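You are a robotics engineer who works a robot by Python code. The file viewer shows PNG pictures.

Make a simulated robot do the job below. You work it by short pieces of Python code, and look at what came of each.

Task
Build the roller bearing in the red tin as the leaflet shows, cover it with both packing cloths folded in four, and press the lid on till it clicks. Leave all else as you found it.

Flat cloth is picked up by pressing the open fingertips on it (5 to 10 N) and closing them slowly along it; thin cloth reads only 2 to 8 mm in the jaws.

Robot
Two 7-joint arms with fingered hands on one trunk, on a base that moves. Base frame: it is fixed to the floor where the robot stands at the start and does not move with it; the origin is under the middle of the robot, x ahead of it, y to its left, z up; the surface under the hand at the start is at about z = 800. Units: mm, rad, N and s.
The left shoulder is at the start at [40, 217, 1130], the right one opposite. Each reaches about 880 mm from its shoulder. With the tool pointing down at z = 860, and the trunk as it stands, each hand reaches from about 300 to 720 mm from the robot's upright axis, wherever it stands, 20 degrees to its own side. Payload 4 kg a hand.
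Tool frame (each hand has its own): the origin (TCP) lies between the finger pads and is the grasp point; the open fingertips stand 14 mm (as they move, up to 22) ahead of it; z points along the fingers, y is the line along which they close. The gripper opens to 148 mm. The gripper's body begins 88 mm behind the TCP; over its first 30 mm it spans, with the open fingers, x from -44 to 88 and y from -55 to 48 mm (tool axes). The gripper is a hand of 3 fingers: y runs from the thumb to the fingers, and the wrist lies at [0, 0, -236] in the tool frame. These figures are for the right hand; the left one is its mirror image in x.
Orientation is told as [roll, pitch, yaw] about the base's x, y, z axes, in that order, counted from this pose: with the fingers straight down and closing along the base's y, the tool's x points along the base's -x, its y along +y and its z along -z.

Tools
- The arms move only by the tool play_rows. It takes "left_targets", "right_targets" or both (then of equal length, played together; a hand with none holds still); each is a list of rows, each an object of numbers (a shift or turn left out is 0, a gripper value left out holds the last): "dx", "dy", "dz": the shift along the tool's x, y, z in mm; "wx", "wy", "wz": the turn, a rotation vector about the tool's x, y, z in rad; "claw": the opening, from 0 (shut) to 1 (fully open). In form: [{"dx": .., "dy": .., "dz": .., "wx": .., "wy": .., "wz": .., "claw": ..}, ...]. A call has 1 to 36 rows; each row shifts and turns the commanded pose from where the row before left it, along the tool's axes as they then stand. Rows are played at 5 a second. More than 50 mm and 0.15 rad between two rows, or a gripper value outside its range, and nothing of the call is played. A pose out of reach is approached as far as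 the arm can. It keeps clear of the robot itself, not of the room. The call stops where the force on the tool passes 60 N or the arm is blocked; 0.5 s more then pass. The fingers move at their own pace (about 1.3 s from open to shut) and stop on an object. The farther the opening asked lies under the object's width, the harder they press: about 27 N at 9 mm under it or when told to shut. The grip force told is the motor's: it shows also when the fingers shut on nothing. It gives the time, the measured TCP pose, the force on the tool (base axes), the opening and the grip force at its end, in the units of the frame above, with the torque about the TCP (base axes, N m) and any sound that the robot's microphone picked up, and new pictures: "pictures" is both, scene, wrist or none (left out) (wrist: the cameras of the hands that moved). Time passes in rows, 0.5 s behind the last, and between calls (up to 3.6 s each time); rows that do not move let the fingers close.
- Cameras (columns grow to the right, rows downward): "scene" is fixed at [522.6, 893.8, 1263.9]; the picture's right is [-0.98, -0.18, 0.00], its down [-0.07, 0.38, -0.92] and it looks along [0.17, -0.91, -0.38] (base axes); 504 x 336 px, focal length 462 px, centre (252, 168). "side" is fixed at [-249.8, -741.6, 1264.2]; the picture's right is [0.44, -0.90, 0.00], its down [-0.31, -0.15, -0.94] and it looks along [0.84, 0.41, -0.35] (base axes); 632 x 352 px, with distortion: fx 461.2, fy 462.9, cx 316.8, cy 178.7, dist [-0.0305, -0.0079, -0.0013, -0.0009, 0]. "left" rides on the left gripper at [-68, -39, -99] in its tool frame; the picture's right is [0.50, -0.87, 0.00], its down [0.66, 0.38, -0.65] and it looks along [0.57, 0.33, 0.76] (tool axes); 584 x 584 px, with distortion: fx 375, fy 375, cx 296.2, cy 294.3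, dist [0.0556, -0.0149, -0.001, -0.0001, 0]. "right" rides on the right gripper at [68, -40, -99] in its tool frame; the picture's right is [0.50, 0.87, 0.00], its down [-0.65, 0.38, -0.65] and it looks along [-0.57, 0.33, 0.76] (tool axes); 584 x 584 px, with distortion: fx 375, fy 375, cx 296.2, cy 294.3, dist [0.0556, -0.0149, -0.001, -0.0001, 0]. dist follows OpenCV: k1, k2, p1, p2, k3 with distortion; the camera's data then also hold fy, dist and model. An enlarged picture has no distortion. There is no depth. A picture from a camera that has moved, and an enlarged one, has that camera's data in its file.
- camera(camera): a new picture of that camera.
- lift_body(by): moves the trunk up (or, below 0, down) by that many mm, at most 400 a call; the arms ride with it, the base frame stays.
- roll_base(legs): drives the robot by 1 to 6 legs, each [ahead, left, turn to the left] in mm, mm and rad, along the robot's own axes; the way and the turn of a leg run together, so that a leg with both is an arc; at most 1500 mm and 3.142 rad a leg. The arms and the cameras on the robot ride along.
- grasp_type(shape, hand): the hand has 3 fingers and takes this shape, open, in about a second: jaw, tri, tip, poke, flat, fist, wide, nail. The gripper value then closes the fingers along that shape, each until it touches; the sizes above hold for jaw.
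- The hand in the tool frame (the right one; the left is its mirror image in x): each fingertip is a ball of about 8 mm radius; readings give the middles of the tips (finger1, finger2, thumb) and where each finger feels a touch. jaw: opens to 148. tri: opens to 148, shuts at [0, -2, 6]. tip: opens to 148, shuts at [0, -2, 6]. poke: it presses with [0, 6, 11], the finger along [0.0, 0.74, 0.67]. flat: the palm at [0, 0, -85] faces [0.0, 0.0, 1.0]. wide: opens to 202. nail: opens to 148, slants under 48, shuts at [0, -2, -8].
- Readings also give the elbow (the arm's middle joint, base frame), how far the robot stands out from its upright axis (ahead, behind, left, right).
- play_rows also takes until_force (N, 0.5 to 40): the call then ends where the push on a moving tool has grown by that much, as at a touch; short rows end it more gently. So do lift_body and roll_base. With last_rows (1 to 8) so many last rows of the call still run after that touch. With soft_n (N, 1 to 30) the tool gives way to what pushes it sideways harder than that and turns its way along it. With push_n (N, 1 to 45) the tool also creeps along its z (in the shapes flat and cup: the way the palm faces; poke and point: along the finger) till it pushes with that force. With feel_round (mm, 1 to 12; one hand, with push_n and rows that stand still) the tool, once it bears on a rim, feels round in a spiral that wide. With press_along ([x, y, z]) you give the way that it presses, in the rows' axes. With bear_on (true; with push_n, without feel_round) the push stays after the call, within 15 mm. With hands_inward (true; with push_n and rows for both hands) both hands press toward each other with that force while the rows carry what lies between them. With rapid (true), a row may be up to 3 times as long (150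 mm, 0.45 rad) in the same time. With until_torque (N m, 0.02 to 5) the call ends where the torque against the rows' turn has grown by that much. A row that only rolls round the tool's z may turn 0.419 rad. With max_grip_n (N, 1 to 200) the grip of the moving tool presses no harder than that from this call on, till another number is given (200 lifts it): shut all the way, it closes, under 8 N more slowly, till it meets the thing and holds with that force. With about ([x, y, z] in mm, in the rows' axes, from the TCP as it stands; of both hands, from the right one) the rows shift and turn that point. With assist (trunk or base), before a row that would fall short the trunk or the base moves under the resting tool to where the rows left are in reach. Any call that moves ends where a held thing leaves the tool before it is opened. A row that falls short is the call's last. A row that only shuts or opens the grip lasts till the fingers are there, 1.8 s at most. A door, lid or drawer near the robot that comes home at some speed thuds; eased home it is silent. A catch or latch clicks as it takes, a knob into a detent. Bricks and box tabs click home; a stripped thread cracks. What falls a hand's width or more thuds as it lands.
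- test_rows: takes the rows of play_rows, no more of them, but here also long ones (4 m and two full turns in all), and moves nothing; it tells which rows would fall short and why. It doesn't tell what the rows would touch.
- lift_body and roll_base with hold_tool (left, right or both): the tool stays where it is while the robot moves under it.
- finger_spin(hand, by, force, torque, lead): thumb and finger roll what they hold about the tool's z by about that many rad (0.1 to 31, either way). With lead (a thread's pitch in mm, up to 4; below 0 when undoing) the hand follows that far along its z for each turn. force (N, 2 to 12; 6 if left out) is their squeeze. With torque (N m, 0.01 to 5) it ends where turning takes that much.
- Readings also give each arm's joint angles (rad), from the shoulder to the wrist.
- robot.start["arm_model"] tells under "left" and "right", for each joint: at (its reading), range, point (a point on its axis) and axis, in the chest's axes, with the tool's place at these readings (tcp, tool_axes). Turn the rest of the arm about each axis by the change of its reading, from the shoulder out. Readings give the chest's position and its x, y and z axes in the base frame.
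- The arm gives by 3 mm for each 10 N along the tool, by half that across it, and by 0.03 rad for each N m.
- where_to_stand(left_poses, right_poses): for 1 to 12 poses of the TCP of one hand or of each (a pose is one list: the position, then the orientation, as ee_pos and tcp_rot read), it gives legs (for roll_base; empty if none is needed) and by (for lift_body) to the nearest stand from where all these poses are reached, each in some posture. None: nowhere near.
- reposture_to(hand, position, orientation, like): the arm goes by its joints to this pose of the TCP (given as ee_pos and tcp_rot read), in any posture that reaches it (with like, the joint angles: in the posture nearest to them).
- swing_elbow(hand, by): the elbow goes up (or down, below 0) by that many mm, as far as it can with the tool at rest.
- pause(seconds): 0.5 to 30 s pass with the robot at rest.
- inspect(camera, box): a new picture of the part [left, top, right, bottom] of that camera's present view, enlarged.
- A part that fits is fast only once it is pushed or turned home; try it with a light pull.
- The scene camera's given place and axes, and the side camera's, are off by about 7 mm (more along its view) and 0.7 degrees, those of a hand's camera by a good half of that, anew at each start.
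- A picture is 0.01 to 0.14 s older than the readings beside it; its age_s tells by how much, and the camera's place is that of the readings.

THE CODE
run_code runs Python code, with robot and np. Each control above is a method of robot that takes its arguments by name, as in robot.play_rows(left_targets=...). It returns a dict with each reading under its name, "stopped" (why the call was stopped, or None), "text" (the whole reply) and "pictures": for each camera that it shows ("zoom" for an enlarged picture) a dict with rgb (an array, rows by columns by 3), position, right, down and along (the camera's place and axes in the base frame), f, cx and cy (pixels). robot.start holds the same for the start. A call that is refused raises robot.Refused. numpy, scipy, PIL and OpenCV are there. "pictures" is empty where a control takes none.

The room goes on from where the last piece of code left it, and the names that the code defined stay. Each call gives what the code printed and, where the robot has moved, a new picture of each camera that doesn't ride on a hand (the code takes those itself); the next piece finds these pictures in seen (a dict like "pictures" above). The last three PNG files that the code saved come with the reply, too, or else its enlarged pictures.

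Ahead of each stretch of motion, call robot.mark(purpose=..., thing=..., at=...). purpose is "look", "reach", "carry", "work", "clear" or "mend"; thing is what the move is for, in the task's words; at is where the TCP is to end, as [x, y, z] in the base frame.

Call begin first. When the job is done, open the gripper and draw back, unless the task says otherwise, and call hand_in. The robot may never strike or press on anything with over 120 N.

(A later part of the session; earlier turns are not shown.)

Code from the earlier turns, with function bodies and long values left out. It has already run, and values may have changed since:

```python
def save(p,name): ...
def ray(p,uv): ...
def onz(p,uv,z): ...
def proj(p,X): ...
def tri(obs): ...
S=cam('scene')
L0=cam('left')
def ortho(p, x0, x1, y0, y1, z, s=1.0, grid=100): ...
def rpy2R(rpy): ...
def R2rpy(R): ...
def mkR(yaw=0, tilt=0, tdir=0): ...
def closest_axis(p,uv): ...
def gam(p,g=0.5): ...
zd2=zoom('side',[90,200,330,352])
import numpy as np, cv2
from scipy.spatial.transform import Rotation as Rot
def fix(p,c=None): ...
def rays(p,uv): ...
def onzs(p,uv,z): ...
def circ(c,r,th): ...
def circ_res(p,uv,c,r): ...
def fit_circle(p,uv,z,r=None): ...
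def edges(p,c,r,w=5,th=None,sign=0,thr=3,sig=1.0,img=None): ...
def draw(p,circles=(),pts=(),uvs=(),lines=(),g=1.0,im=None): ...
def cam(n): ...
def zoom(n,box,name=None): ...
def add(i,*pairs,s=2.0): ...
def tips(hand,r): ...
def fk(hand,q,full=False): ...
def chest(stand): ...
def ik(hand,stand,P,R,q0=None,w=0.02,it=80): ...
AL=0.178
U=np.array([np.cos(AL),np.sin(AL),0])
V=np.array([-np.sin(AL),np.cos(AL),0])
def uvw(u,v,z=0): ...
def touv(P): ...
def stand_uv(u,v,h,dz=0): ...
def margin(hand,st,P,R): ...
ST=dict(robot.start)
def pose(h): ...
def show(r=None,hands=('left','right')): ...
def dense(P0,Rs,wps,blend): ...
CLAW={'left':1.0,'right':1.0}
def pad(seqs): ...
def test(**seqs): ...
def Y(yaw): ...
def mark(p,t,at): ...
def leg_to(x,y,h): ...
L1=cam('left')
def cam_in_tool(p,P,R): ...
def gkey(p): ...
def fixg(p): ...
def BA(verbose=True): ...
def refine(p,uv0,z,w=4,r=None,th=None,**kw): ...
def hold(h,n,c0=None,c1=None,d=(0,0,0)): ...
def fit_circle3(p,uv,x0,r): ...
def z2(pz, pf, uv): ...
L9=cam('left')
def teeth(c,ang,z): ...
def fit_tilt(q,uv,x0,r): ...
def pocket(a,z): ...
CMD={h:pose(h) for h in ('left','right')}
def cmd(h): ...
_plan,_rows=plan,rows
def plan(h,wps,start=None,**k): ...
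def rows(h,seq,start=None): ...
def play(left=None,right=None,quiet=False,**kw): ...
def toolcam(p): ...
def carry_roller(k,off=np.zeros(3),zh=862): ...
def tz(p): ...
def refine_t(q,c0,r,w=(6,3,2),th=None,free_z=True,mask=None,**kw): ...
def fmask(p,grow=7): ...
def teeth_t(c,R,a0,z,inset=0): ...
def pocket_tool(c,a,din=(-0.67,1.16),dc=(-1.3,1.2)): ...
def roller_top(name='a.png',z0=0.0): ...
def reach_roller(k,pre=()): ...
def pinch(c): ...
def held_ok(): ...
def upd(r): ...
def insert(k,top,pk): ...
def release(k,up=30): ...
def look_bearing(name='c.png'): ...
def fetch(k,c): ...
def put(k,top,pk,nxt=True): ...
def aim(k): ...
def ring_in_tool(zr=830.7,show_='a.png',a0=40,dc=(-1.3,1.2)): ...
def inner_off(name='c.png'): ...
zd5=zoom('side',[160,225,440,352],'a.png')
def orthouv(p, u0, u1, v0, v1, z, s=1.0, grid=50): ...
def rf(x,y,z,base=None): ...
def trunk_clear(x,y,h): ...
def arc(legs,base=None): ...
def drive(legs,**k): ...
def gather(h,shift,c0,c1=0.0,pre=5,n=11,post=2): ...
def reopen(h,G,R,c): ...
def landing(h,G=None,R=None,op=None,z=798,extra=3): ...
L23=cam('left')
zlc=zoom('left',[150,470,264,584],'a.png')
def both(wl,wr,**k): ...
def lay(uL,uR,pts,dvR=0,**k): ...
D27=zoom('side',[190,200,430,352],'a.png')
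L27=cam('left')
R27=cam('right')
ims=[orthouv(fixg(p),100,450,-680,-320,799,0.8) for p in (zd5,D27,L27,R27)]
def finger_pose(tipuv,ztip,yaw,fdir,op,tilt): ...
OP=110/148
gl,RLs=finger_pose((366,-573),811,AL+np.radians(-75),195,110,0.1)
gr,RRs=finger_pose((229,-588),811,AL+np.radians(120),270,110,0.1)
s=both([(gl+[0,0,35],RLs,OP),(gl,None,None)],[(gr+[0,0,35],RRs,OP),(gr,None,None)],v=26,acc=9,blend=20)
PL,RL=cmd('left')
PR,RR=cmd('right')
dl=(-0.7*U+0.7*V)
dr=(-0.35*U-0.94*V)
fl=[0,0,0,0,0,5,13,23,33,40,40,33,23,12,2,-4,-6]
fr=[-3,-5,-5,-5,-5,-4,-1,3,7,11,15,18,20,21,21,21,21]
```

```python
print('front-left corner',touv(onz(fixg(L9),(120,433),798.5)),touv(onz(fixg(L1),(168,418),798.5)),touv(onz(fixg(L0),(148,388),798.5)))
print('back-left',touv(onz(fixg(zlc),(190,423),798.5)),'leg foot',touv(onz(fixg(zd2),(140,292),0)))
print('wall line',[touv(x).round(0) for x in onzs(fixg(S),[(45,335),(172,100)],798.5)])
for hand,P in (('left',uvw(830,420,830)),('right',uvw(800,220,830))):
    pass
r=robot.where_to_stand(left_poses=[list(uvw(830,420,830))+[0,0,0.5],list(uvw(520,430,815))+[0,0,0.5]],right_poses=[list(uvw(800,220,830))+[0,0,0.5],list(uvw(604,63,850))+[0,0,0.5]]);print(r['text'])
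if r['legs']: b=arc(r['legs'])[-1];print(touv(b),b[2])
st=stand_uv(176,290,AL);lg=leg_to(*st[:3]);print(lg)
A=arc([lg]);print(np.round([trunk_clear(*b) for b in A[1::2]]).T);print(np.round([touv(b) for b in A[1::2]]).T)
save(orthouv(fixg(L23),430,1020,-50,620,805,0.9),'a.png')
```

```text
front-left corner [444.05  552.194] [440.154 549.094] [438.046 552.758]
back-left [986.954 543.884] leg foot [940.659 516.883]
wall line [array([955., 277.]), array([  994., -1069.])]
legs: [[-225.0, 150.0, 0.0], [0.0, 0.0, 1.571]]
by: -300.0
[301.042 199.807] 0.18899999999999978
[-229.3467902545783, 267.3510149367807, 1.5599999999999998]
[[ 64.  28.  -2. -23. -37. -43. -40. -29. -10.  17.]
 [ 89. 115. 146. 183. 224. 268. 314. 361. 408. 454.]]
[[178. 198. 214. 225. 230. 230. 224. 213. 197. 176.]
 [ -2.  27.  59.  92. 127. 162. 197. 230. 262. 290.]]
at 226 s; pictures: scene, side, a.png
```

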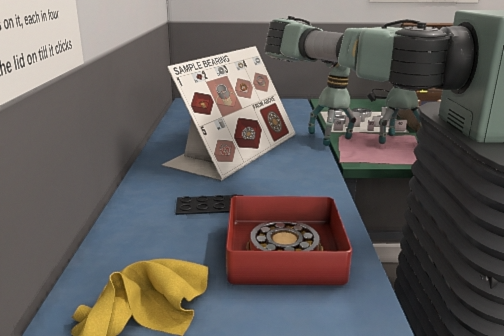

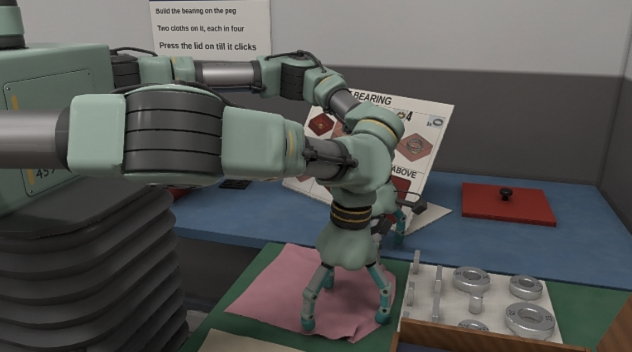

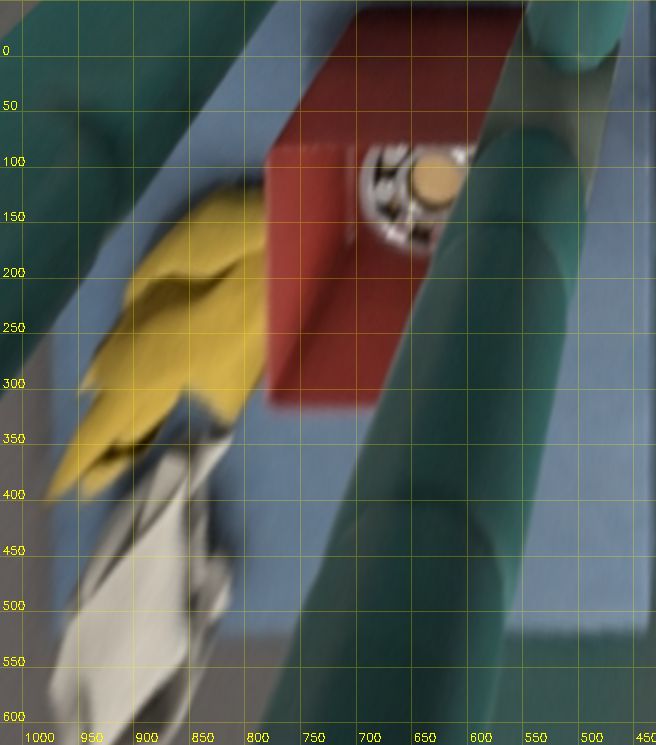

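```python
import inspect as _i
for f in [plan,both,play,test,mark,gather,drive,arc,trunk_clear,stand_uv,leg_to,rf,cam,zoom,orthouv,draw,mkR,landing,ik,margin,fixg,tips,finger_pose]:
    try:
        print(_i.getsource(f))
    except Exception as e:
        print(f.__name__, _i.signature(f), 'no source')
print(CMD, CLAW)
ps=cam('scene'); pd=cam('side')
```

```text
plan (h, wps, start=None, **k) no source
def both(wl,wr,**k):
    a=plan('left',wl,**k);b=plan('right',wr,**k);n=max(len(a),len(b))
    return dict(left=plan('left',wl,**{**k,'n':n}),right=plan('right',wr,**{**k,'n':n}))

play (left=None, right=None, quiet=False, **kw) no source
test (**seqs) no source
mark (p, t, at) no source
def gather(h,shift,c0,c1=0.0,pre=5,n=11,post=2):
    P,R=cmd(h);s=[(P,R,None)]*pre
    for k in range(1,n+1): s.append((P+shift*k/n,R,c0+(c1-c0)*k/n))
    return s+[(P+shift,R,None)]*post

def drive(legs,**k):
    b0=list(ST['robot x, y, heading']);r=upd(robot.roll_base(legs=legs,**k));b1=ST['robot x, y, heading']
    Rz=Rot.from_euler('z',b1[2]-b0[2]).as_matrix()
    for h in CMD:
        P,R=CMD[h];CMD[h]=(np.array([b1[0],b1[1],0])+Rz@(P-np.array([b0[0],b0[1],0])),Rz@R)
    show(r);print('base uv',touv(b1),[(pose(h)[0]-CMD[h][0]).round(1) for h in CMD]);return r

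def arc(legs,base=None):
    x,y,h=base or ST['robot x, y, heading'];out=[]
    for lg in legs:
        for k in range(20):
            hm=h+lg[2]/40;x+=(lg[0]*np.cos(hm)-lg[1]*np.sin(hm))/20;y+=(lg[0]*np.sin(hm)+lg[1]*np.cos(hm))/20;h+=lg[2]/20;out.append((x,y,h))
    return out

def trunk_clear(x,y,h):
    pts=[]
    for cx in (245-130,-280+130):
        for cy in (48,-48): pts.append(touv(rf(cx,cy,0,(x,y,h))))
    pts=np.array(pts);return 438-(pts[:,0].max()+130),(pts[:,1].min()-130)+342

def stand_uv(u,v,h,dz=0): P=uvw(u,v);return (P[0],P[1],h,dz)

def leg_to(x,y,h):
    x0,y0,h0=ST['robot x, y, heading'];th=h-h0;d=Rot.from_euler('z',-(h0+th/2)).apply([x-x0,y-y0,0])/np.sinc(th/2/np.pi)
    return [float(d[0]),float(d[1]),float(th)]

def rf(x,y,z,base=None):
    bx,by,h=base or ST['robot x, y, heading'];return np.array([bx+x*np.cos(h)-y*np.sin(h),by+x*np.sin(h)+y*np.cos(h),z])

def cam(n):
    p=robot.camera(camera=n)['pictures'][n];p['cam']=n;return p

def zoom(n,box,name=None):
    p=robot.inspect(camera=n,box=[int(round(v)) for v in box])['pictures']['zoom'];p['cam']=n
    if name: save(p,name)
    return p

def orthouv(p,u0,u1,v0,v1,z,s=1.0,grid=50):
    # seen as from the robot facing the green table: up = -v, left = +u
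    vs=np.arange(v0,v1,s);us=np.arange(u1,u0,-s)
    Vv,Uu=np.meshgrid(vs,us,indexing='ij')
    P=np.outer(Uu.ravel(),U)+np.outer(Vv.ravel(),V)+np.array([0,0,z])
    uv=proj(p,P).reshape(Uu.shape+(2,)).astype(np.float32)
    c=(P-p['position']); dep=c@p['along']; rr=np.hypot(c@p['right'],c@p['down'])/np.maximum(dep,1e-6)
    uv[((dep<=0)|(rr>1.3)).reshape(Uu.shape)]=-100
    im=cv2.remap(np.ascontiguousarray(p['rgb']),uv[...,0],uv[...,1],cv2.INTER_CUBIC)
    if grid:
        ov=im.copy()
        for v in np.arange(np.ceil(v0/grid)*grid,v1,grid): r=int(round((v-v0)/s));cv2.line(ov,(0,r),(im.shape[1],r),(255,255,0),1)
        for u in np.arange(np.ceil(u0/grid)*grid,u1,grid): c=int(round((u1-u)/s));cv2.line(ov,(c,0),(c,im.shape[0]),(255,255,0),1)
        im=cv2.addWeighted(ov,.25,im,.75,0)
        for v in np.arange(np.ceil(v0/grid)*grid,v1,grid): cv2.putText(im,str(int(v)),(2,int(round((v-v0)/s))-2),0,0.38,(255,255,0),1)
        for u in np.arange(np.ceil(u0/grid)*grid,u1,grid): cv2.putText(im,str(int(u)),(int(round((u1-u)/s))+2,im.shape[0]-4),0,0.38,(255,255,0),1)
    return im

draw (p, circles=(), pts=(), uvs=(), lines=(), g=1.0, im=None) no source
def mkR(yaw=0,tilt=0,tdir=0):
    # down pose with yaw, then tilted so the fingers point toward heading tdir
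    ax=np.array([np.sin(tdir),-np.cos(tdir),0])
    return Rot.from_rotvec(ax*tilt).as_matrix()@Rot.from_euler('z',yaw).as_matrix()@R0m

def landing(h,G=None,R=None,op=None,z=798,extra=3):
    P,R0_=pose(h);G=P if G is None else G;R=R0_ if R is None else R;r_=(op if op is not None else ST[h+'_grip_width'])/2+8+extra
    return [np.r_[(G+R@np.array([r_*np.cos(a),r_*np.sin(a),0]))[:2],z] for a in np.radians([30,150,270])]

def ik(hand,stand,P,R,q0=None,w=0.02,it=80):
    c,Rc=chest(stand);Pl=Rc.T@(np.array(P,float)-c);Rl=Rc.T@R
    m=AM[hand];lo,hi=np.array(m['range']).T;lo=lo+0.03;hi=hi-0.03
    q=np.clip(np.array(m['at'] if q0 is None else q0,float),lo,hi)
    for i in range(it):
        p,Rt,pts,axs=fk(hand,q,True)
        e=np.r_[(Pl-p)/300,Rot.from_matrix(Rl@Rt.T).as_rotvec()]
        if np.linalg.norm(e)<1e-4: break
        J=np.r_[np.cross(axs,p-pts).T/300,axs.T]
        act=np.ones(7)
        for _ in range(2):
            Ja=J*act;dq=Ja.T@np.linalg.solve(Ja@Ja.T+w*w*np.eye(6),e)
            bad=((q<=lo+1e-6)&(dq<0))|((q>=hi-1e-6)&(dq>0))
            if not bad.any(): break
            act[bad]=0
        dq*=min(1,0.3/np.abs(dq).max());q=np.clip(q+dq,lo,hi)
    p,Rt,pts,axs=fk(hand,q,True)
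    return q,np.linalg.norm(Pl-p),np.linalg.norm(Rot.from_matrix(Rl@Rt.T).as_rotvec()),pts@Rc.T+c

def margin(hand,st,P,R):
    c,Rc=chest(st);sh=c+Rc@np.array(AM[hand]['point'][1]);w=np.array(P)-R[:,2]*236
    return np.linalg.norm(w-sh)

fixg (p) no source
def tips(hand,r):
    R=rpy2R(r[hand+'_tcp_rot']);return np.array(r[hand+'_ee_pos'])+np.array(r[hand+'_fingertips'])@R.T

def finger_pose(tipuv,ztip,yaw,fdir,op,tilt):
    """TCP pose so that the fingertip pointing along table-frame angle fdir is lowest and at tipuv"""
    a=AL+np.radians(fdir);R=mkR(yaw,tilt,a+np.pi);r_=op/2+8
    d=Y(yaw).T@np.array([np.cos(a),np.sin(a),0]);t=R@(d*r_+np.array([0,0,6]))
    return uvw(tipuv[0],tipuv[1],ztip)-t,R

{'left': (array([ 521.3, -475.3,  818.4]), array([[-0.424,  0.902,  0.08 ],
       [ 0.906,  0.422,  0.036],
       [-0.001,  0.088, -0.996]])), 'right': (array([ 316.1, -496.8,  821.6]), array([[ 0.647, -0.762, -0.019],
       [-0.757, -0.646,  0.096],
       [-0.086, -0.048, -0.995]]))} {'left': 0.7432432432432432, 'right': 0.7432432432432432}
at 226 s; pictures: none, as the robot has not moved
```

```python
save(ps,'a_scene'); save(pd,'a_side')
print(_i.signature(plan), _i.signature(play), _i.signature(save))
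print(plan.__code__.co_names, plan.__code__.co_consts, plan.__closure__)
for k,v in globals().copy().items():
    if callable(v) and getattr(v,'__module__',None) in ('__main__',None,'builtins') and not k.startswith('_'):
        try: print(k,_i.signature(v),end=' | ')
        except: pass
print(ST.keys())
```

```text
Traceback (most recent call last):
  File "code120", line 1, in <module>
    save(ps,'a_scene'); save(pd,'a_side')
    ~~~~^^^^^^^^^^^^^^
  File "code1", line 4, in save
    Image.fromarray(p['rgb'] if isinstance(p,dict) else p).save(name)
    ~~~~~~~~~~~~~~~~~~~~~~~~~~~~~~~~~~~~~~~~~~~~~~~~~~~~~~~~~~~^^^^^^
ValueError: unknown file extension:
at 226 s; pictures: none, as the robot has not moved
```

```python
save(ps,'a_scene.png'); save(pd,'a_side.png')
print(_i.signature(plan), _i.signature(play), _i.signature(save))
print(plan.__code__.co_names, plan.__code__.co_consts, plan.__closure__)
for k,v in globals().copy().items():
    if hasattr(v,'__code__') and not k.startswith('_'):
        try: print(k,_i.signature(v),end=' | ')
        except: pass
print(ST.keys())
```

```text
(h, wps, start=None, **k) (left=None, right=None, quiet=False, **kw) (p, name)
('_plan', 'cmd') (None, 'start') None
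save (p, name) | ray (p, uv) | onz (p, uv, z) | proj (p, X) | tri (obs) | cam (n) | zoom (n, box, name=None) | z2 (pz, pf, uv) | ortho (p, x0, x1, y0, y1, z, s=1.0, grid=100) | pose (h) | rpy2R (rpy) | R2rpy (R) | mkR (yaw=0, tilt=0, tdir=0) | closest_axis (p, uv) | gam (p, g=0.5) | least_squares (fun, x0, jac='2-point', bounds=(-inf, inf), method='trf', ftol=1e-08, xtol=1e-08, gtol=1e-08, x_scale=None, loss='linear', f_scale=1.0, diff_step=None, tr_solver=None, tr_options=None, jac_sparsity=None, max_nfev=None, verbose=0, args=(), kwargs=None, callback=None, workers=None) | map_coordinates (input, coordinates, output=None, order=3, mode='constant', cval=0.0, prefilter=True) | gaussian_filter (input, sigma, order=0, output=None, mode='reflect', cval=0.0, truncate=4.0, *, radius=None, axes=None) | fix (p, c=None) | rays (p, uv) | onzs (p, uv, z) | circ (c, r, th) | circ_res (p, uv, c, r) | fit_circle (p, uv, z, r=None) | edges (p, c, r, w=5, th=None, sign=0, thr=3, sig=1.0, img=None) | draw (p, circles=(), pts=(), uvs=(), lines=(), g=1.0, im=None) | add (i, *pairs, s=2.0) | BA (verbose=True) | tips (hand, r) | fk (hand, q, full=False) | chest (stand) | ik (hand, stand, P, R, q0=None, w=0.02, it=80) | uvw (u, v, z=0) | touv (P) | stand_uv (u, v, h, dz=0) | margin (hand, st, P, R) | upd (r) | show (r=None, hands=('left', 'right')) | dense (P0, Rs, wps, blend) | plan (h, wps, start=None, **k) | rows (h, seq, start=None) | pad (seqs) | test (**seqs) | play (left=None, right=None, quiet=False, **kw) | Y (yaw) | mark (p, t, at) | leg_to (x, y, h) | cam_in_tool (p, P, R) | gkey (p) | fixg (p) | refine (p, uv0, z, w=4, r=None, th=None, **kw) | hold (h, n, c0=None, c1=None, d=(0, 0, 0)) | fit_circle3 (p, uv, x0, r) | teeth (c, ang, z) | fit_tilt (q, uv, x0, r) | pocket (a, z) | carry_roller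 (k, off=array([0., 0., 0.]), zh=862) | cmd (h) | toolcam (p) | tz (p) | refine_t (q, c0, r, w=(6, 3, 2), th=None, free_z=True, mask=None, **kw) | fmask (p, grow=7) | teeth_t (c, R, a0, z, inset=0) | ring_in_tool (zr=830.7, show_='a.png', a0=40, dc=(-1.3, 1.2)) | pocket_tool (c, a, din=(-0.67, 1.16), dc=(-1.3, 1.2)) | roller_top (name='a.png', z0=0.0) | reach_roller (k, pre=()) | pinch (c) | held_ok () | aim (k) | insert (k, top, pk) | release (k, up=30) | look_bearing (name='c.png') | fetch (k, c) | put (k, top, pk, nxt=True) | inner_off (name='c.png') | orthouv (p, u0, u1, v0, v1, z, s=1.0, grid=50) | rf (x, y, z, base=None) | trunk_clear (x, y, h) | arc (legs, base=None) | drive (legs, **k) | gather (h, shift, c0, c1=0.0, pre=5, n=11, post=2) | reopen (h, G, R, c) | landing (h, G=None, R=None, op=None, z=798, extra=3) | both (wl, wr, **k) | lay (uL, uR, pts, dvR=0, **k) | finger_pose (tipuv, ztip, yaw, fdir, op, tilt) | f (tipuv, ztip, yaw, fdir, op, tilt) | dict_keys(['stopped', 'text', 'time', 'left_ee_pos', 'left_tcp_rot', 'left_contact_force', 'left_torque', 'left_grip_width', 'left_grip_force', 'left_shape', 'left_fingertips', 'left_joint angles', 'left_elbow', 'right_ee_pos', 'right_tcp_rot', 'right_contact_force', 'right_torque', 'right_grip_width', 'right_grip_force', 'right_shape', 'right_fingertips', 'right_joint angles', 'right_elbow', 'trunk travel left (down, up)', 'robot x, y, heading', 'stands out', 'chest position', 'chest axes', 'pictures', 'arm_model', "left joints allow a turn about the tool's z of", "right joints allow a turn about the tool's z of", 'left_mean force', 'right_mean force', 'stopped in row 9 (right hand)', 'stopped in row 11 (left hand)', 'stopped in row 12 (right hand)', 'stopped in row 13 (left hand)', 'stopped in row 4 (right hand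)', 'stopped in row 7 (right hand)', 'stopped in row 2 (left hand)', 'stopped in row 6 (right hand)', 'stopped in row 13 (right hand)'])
at 226 s; pictures: a_scene.png, a_side.png
```

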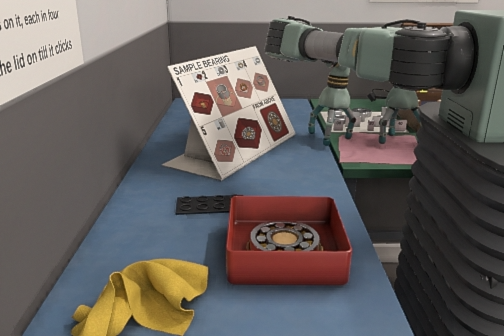

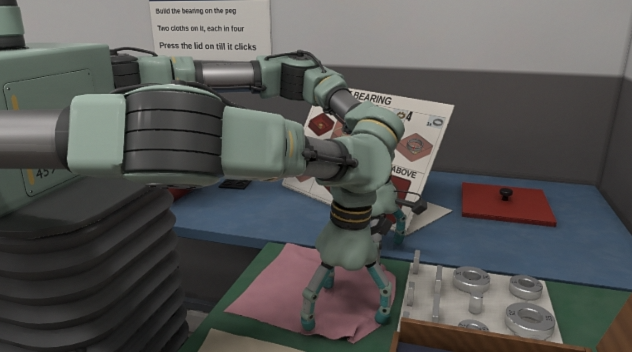

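```python
h0=ST['robot x, y, heading'][2]
PL,RL=cmd('left');PR,RR=cmd('right')
up=np.array([0,0,1.])
wl=[(PL+up*60,RL,None),(rf(500,240,950),Y(h0+np.radians(80)),None),(rf(455,200,1000),Y(h0+np.radians(160)),None)]
wr=[(PR+up*60,RR,None),(rf(500,0,950),Y(h0+np.radians(120)),None),(rf(455,-170,1000),Y(h0+np.radians(10)),None)]
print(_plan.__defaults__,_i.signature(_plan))
s=both(wl,wr);print(len(s['left']),len(s['right']))
for a,b in zip(s['left'],s['right']): print(a[0].round(),round(R2rpy(a[1])[2]-h0,2),b[0].round(),round(R2rpy(b[1])[2]-h0,2),round(np.linalg.norm(a[0]-b[0])))
test(**s)
def legs_via(pts):
    x0,y0,h0=ST['robot x, y, heading'];out=[]
    for (x,y,h) in pts:
        th=h-h0;d=Rot.from_euler('z',-(h0+th/2)).apply([x-x0,y-y0,0])/np.sinc(th/2/np.pi)
        out.append([float(d[0]),float(d[1]),float(th)]);x0,y0,h0=x,y,h
    return out
for mid in [(100,130,-0.6),(110,200,-0.2),(120,270,0.1),(110,250,AL)]:
    lg=legs_via([stand_uv(*mid)[:3],stand_uv(176,290,AL)[:3]])
    c=np.array([trunk_clear(*q) for q in arc(lg)]);uv=np.array([touv(q) for q in arc(lg)])
    print(mid,np.round(lg,2).tolist(),c.min(0).round(),uv.min(0).round(),uv.max(0).round())
```

```text
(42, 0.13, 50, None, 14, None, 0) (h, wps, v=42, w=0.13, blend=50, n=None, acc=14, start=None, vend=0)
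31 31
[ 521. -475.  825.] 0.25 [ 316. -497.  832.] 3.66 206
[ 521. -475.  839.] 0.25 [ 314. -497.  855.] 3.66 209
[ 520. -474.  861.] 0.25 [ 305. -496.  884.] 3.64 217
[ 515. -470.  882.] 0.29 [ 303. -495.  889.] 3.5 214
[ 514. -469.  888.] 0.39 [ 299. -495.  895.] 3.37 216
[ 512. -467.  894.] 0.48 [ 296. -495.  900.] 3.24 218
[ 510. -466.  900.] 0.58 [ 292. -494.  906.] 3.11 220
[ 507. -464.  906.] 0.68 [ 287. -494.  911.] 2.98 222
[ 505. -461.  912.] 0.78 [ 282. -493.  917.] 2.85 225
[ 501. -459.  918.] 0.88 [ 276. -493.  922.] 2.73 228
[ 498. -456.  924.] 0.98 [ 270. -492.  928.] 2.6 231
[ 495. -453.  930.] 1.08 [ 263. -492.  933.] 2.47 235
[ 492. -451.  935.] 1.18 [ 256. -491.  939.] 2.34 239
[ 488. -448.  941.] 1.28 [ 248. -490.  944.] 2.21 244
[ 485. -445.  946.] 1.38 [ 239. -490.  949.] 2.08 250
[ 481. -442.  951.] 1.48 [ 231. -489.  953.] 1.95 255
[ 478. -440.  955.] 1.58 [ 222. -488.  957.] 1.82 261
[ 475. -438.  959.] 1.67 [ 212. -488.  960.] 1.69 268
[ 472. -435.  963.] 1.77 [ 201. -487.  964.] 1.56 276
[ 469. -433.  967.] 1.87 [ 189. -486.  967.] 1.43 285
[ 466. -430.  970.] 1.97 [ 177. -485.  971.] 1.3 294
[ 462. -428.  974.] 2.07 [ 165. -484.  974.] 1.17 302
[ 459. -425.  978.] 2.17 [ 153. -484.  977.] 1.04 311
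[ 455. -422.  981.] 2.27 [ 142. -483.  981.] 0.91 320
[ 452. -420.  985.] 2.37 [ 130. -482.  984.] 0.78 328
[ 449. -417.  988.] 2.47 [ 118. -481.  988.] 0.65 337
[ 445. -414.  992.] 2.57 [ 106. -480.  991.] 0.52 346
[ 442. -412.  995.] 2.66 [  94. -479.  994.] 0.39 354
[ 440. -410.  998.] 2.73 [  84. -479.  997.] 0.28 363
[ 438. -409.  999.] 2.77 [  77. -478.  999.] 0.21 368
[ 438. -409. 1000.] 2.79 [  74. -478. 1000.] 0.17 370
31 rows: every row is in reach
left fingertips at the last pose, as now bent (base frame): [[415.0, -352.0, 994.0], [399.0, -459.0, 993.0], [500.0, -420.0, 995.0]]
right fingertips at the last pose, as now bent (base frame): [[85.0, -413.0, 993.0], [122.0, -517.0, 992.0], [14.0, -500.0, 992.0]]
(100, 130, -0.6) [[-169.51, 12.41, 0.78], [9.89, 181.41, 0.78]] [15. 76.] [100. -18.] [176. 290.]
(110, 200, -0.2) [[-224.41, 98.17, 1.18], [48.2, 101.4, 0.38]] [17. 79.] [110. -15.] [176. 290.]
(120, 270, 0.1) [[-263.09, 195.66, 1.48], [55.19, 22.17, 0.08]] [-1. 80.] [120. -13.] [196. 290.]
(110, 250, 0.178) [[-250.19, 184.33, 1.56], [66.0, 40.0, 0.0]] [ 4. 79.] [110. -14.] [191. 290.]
at 226 s; pictures: scene, side
```

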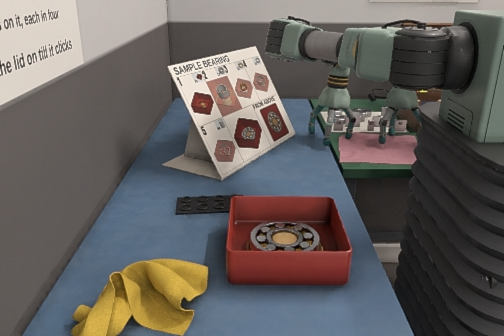

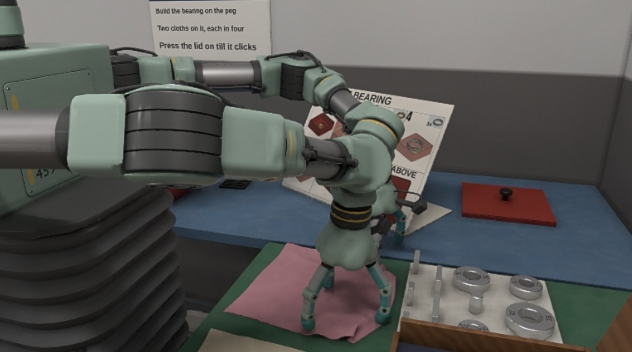

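```python
mark('clear','hands off the pink cloth',rf(455,-170,1000))
r=play(**s,max_grip_n=18)
pr=cam('right');pl=cam('left');save(pr,'a.png');save(pl,'b.png')
```

```text
t 233.7 stopped None base [155.8, 0.9, -1.381] chest [152.8, -2.3, 1130.2] []
  left [436.4, -408.5, 999.6] [-0.012, -0.01, 1.415] F [0.8, -0.2, 0.7] T [0.03, 0.02, 0.0] w 110.3 gf 0.0 q [1.691, 0.726, -1.381, 1.894, -2.225, 2.278, 1.588] elb [643.5, -236.2, 1172.5]
  right [72.9, -477.8, 996.5] [0.008, 0.004, -1.212] F [0.0, 0.3, -0.3] T [0.0, -0.04, -0.01] w 111.2 gf 0.1 q [2.035, 0.656, -1.871, 1.904, -1.758, 1.738, 2.042] elb [-197.8, -391.3, 1259.0]
   meas-cmd left [-1.2  0.1 -0.4]
   meas-cmd right [-1.3  0.2 -3.5]
at 234 s; pictures: scene, side, a.png, b.png
```

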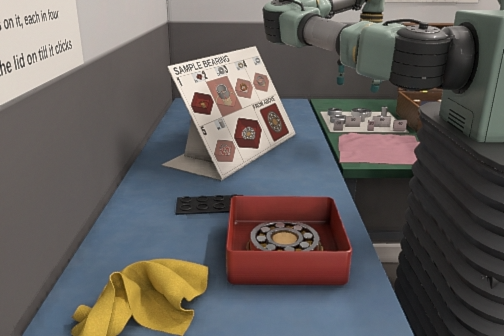

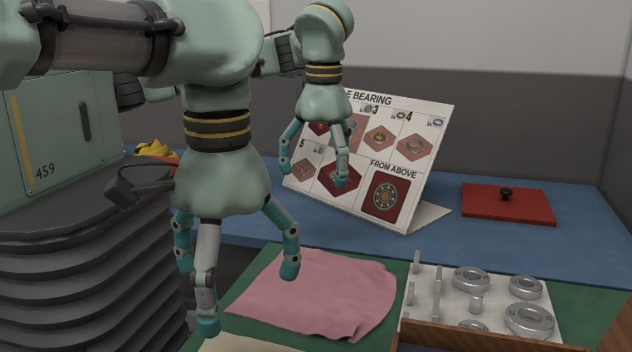

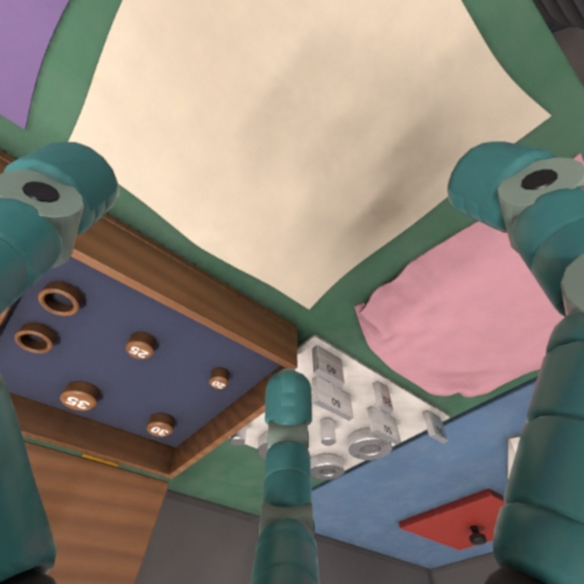

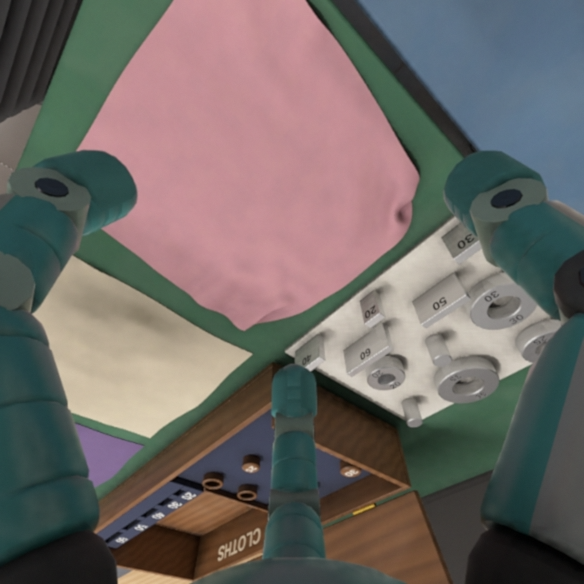

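```python
lg=legs_via([stand_uv(100,140,-0.55)[:3],stand_uv(174,290,AL)[:3]])
c=np.array([trunk_clear(*q) for q in arc(lg)]);print(lg,c.min(0))
mark('reach','packing cloths',rf(455,-170,1000,stand_uv(174,290,AL)[:3]))
r=drive(lg)
for h in CMD: CMD[h]=(pose(h)[0],CMD[h][1])
pr=cam('right');pl=cam('left');save(pr,'a.png');save(pl,'b.png')
```

```text
[[-178.98817871810132, 20.99379532634916, 0.831], [16.102527624152827, 170.25193437328284, 0.728]] [18.041 76.883]
t 238.7 stopped None base [116.2, 316.3, 0.181] chest [120.7, 316.8, 1129.4] []
  left [531.4, 595.8, 1000.0] [-0.011, -0.008, 2.974] F [-0.3, -1.2, 0.1] T [0.02, 0.05, 0.01] w 110.3 gf 0.1 q [1.691, 0.728, -1.379, 1.897, -2.225, 2.276, 1.592] elb [358.5, 805.2, 1171.5]
  right [595.3, 230.5, 997.7] [-0.001, 0.003, 0.348] F [-0.5, 0.0, 0.1] T [-0.02, 0.01, -0.02] w 111.2 gf 0.1 q [2.037, 0.653, -1.874, 1.908, -1.765, 1.738, 2.049] elb [506.0, -37.8, 1259.5]
base uv [170.369 290.728] [array([3.3, 1.3, 0. ]), array([ 0.9, -0. , -2.3])]
at 239 s; pictures: scene, side, a.png, b.png
```

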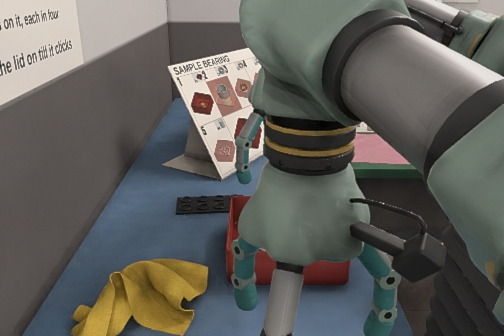

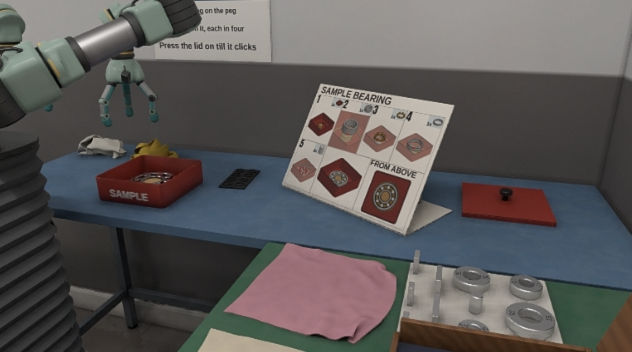

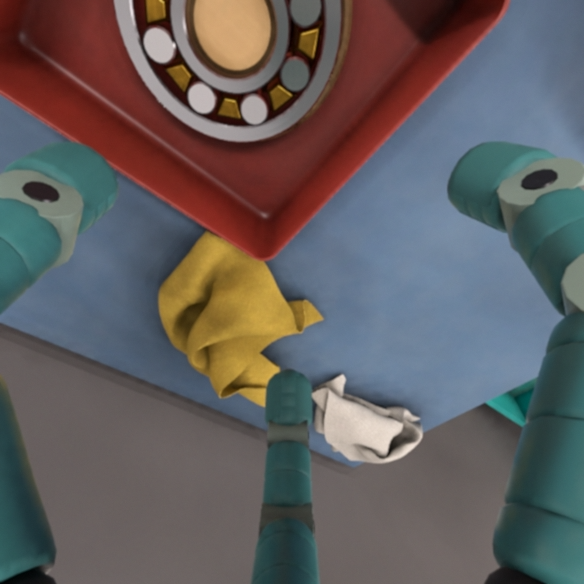

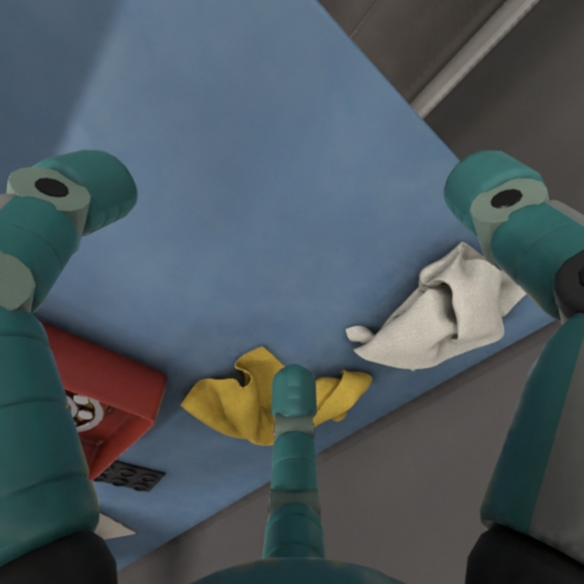

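```python
zy_r=zoom('right',[140,220,340,420],'a.png')
zy_l=zoom('left',[170,300,390,520],'b.png')
zy_s=zoom('scene',[55,230,225,336],'c.png')
print(zy_r['rgb'].shape,zy_s['rgb'].shape)
```

```text
(584, 584, 3) (336, 504, 3)
at 239 s; pictures: a.png, b.png, c.png
```

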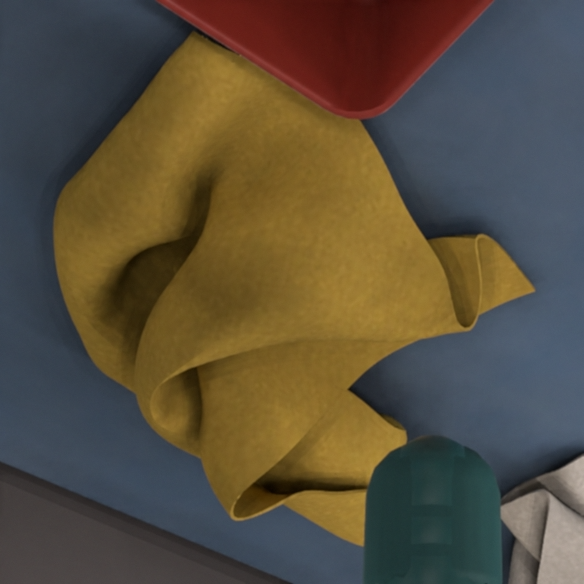

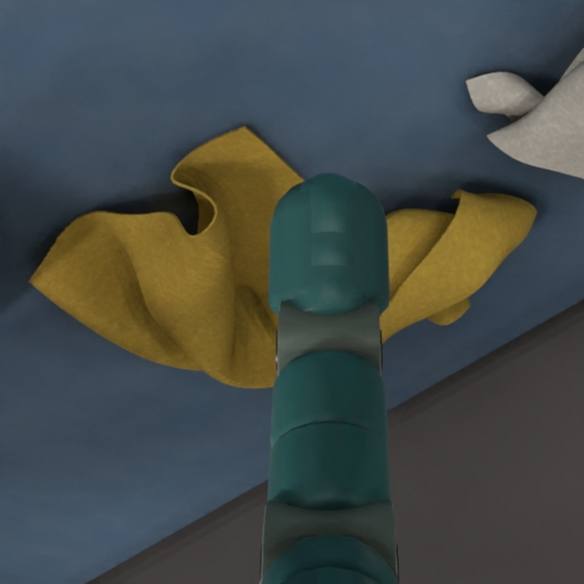

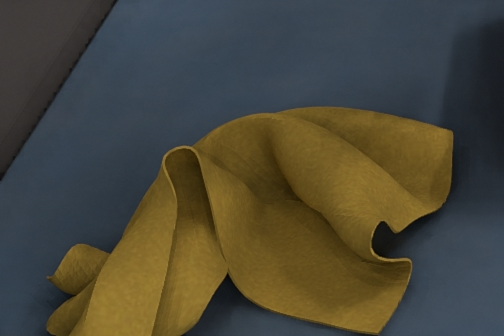

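```python
zg_r=zoom('right',[300,350,440,490],'a.png')
zg_l=zoom('left',[335,210,535,410],'b.png')
def top(p,u0=400,u1=1000,v0=-50,v1=620,z=800,s=1.0,grid=50):
    # up = +u, left = +v
    im=orthouv(fixg(p),u0,u1,v0,v1,z,s,0)
    im=np.ascontiguousarray(np.transpose(im,(1,0,2))[:,::-1])
    if grid:
        ov=im.copy()
        for v in np.arange(np.ceil(v0/grid)*grid,v1,grid): c=int(round((v1-v)/s));cv2.line(ov,(c,0),(c,im.shape[0]),(255,255,0),1)
        for u in np.arange(np.ceil(u0/grid)*grid,u1,grid): r=int(round((u1-u)/s));cv2.line(ov,(0,r),(im.shape[1],r),(255,255,0),1)
        im=cv2.addWeighted(ov,.25,im,.75,0)
        for v in np.arange(np.ceil(v0/grid)*grid,v1,grid): cv2.putText(im,str(int(v)),(int(round((v1-v)/s))+2,im.shape[0]-4),0,0.38,(255,255,0),1)
        for u in np.arange(np.ceil(u0/grid)*grid,u1,grid): cv2.putText(im,str(int(u)),(2,int(round((u1-u)/s))-2),0,0.38,(255,255,0),1)
    return im
save(np.hstack([top(pl),top(pr)]),'c.png')
```

```text
at 239 s; pictures: a.png, b.png, c.png
```

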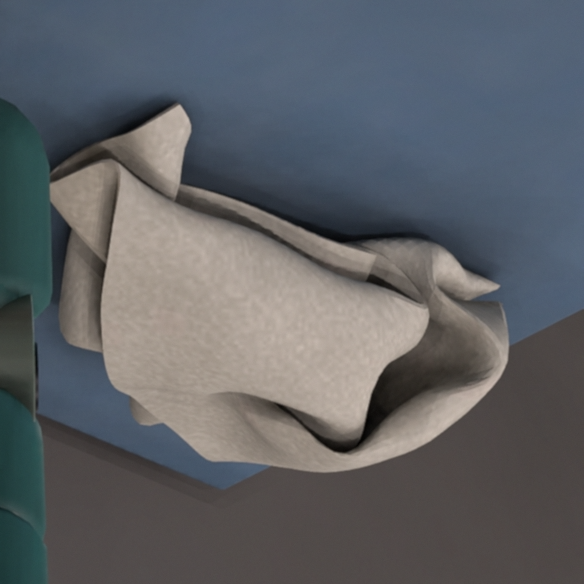

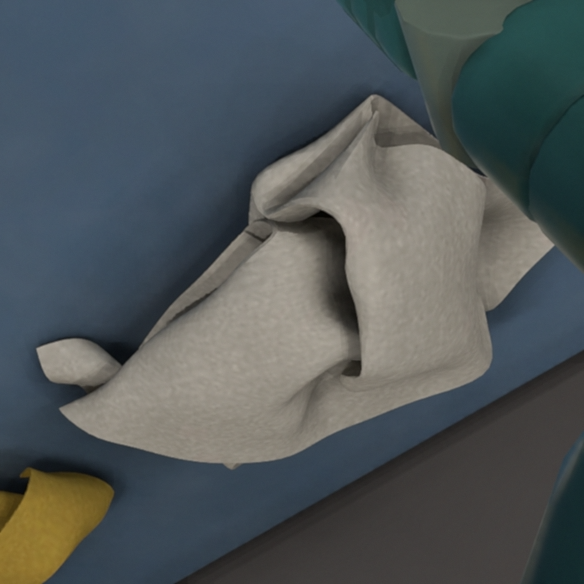

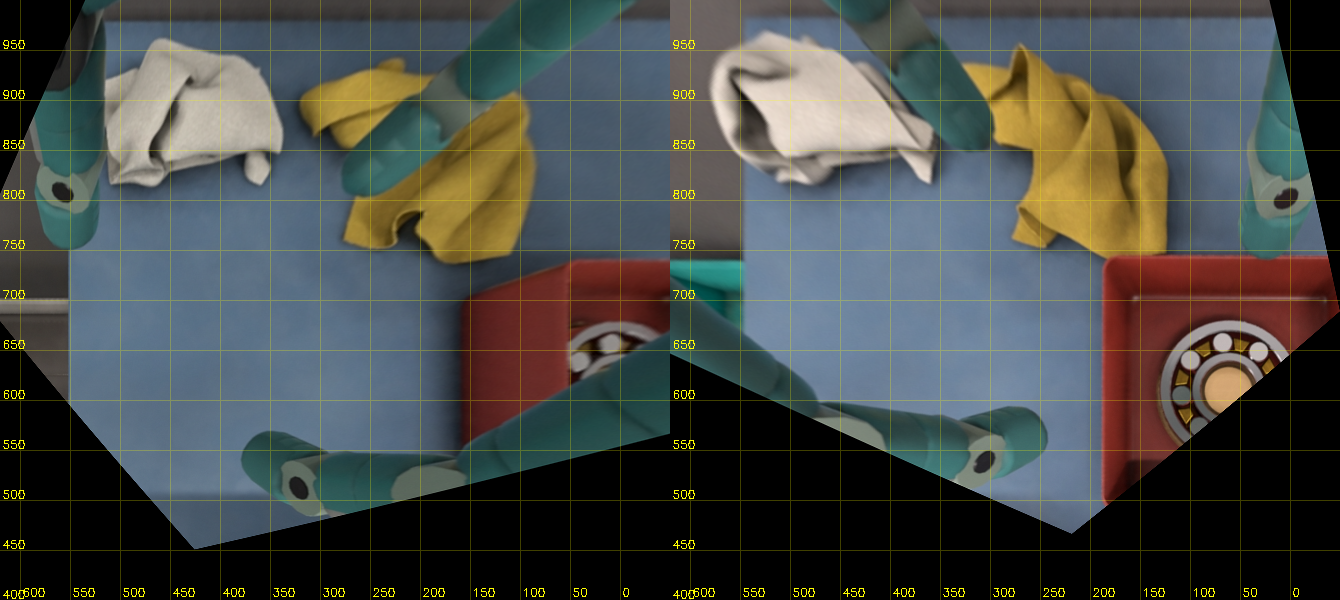

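```python
def T3(*obs):
    X=tri([(fixg(p),uv) for p,uv in obs])
    X=X[0] if isinstance(X,tuple) else X
    return X
def rep(name,*obs):
    X=T3(*obs);print(name,'uv',touv(X).round(1),'z',round(X[2],1),'res',[np.round(proj(fixg(p),X)-np.array(uv),1).ravel().tolist() for p,uv in obs]);return X
A=rep('A',(zy_s,(452,130)),(zy_l,(30,282)),(zy_r,(195,32)))
B=rep('B',(zy_s,(378,333)),(zy_l,(245,126)),(zy_r,(536,291)))
s1=rep('s1',(zy_s,(411,261)),(zy_l,(173,178)),(zy_r,(481,235)))
s2=rep('s2',(zy_s,(372,245)),(zy_l,(214,215)),(zy_r,(468,329)))
s3=rep('s3',(zy_s,(444,205)),(zy_l,(90,212)))
rep('arch',(zy_s,(180,148)),(zy_r,(236,518)))
rep('gA',(zg_l,(37,348)),(zg_r,(178,103)))
rep('gB',(zg_l,(61,408)),(zg_r,(52,178)))
rep('gC',(zg_l,(374,95)),(zg_r,(499,287)))
z1=zoom('left',[170,335,290,455],'a.png'); z2_=zoom('right',[225,265,335,375],'b.png'); z3=zoom('scene',[130,255,220,336],'c.png')
```

```text
A uv [741.2 123.3] z 808.6 res [[-2.6, -2.0], [-1.5, -2.2], [2.1, -0.7]]
B uv [761.  277.8] z 800.8 res [[0.1, -2.5], [2.0, -1.3], [0.7, -1.5]]
s1 uv [749.1 239.2] z 810.5 res [[0.7, -1.3], [-0.7, -3.5], [-2.6, 3.3]]
s2 uv [766.8 250.8] z 830.8 res [[-1.9, -3.1], [2.1, -0.0], [3.7, -4.7]]
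s3 uv [738.7 184.8] z 803.1 res [[-0.1, -1.9], [0.8, -2.0]]
arch uv [862.5 224.6] z 867.5 res [[-1.4, -1.5], [2.0, -2.3]]
gA uv [816.1 359. ] z 800.8 res [[0.5, 0.6], [0.5, -0.9]]
gB uv [849.7 342.9] z 808.9 res [[9.5, 15.1], [11.5, -20.9]]
gC uv [816.7 509.1] z 802.4 res [[1.5, 1.8], [1.1, -2.0]]
at 239 s; pictures: a.png, b.png, c.png
```

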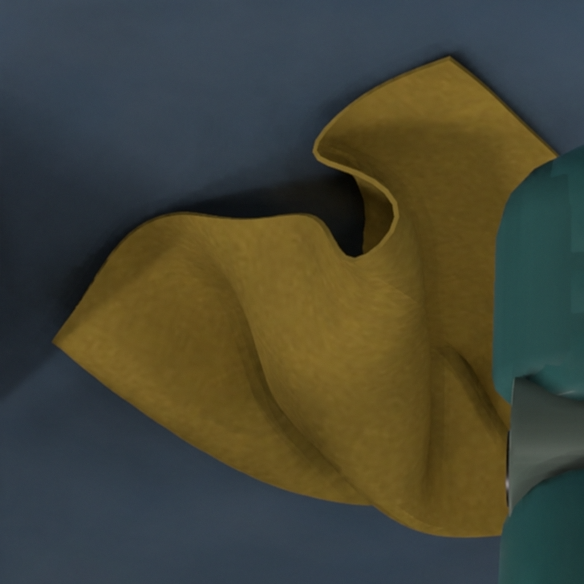

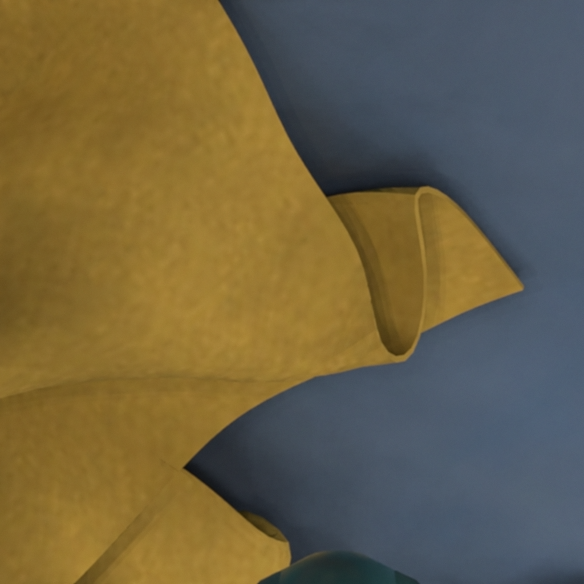

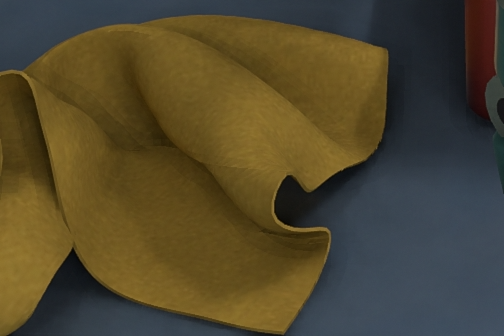

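```python
def Yt(deg): return Y(AL+np.radians(deg))
def dirv(deg): return np.array([np.cos(np.radians(deg)),np.sin(np.radians(deg))])
def tuv(h): 
    P=pose(h)[0];return np.r_[touv(P),P[2]].round(1)
gA=np.array([741,123.])+43*dirv(46)
c0=51/148
seq=plan('right',[(uvw(gA[0]-10,gA[1],930),Yt(66),0.45),(uvw(*gA,862),Yt(76),c0)])
test(right=seq)
mark('reach','yellow packing cloth corner',uvw(*gA,817))
r=play(right=seq)
pr=cam('right');g=fixg(pr)
save(draw(g,pts=landing('right',z=800,extra=0)+[uvw(*gA,800)]),'a.png')
save(top(pr,680,920,60,320,803,0.4,20),'b.png')
```

```text
13 rows: every row is in reach
right fingertips at the last pose, as now bent (base frame): [[697.0, 234.0, 856.0], [704.0, 343.0, 856.0], [794.0, 282.0, 856.0]]
t 241.7 stopped None base [116.2, 316.3, 0.181] chest [121.1, 316.4, 1129.5] []
  right [732.3, 287.1, 860.6] [-0.003, 0.002, 1.499] F [1.0, 1.0, 0.5] T [0.0, 0.01, -0.02] w 50.1 gf 0.0 q [1.723, 0.353, -1.984, 1.237, -1.758, 1.522, 0.632] elb [557.2, 77.6, 1171.9]
   meas-cmd right [ 0.9 -0.9 -1.4]
at 242 s; pictures: scene, side, a.png, b.png
```

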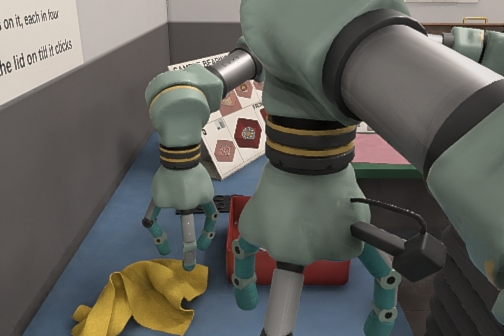

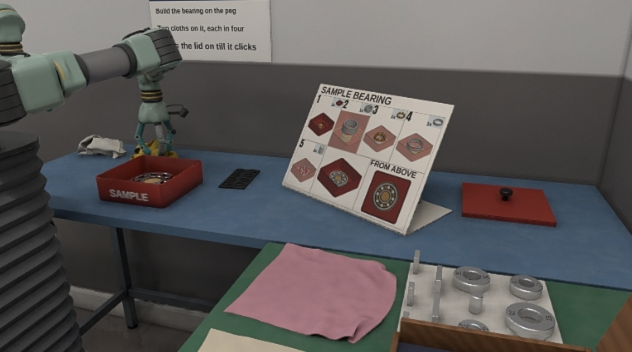

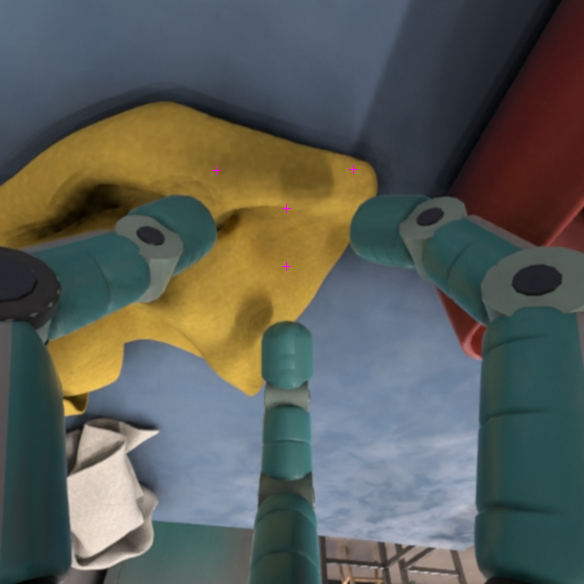

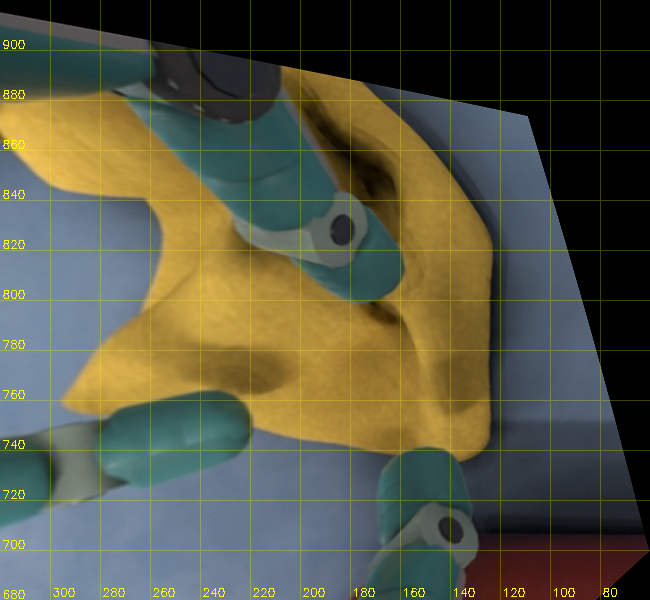

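```python
z1=zoom('right',[240,110,400,270],'a.png'); z2_=zoom('right',[20,70,280,330],'b.png'); z3=zoom('scene',[160,240,230,310],'c.png')
```

```text
at 242 s; pictures: a.png, b.png, c.png
```

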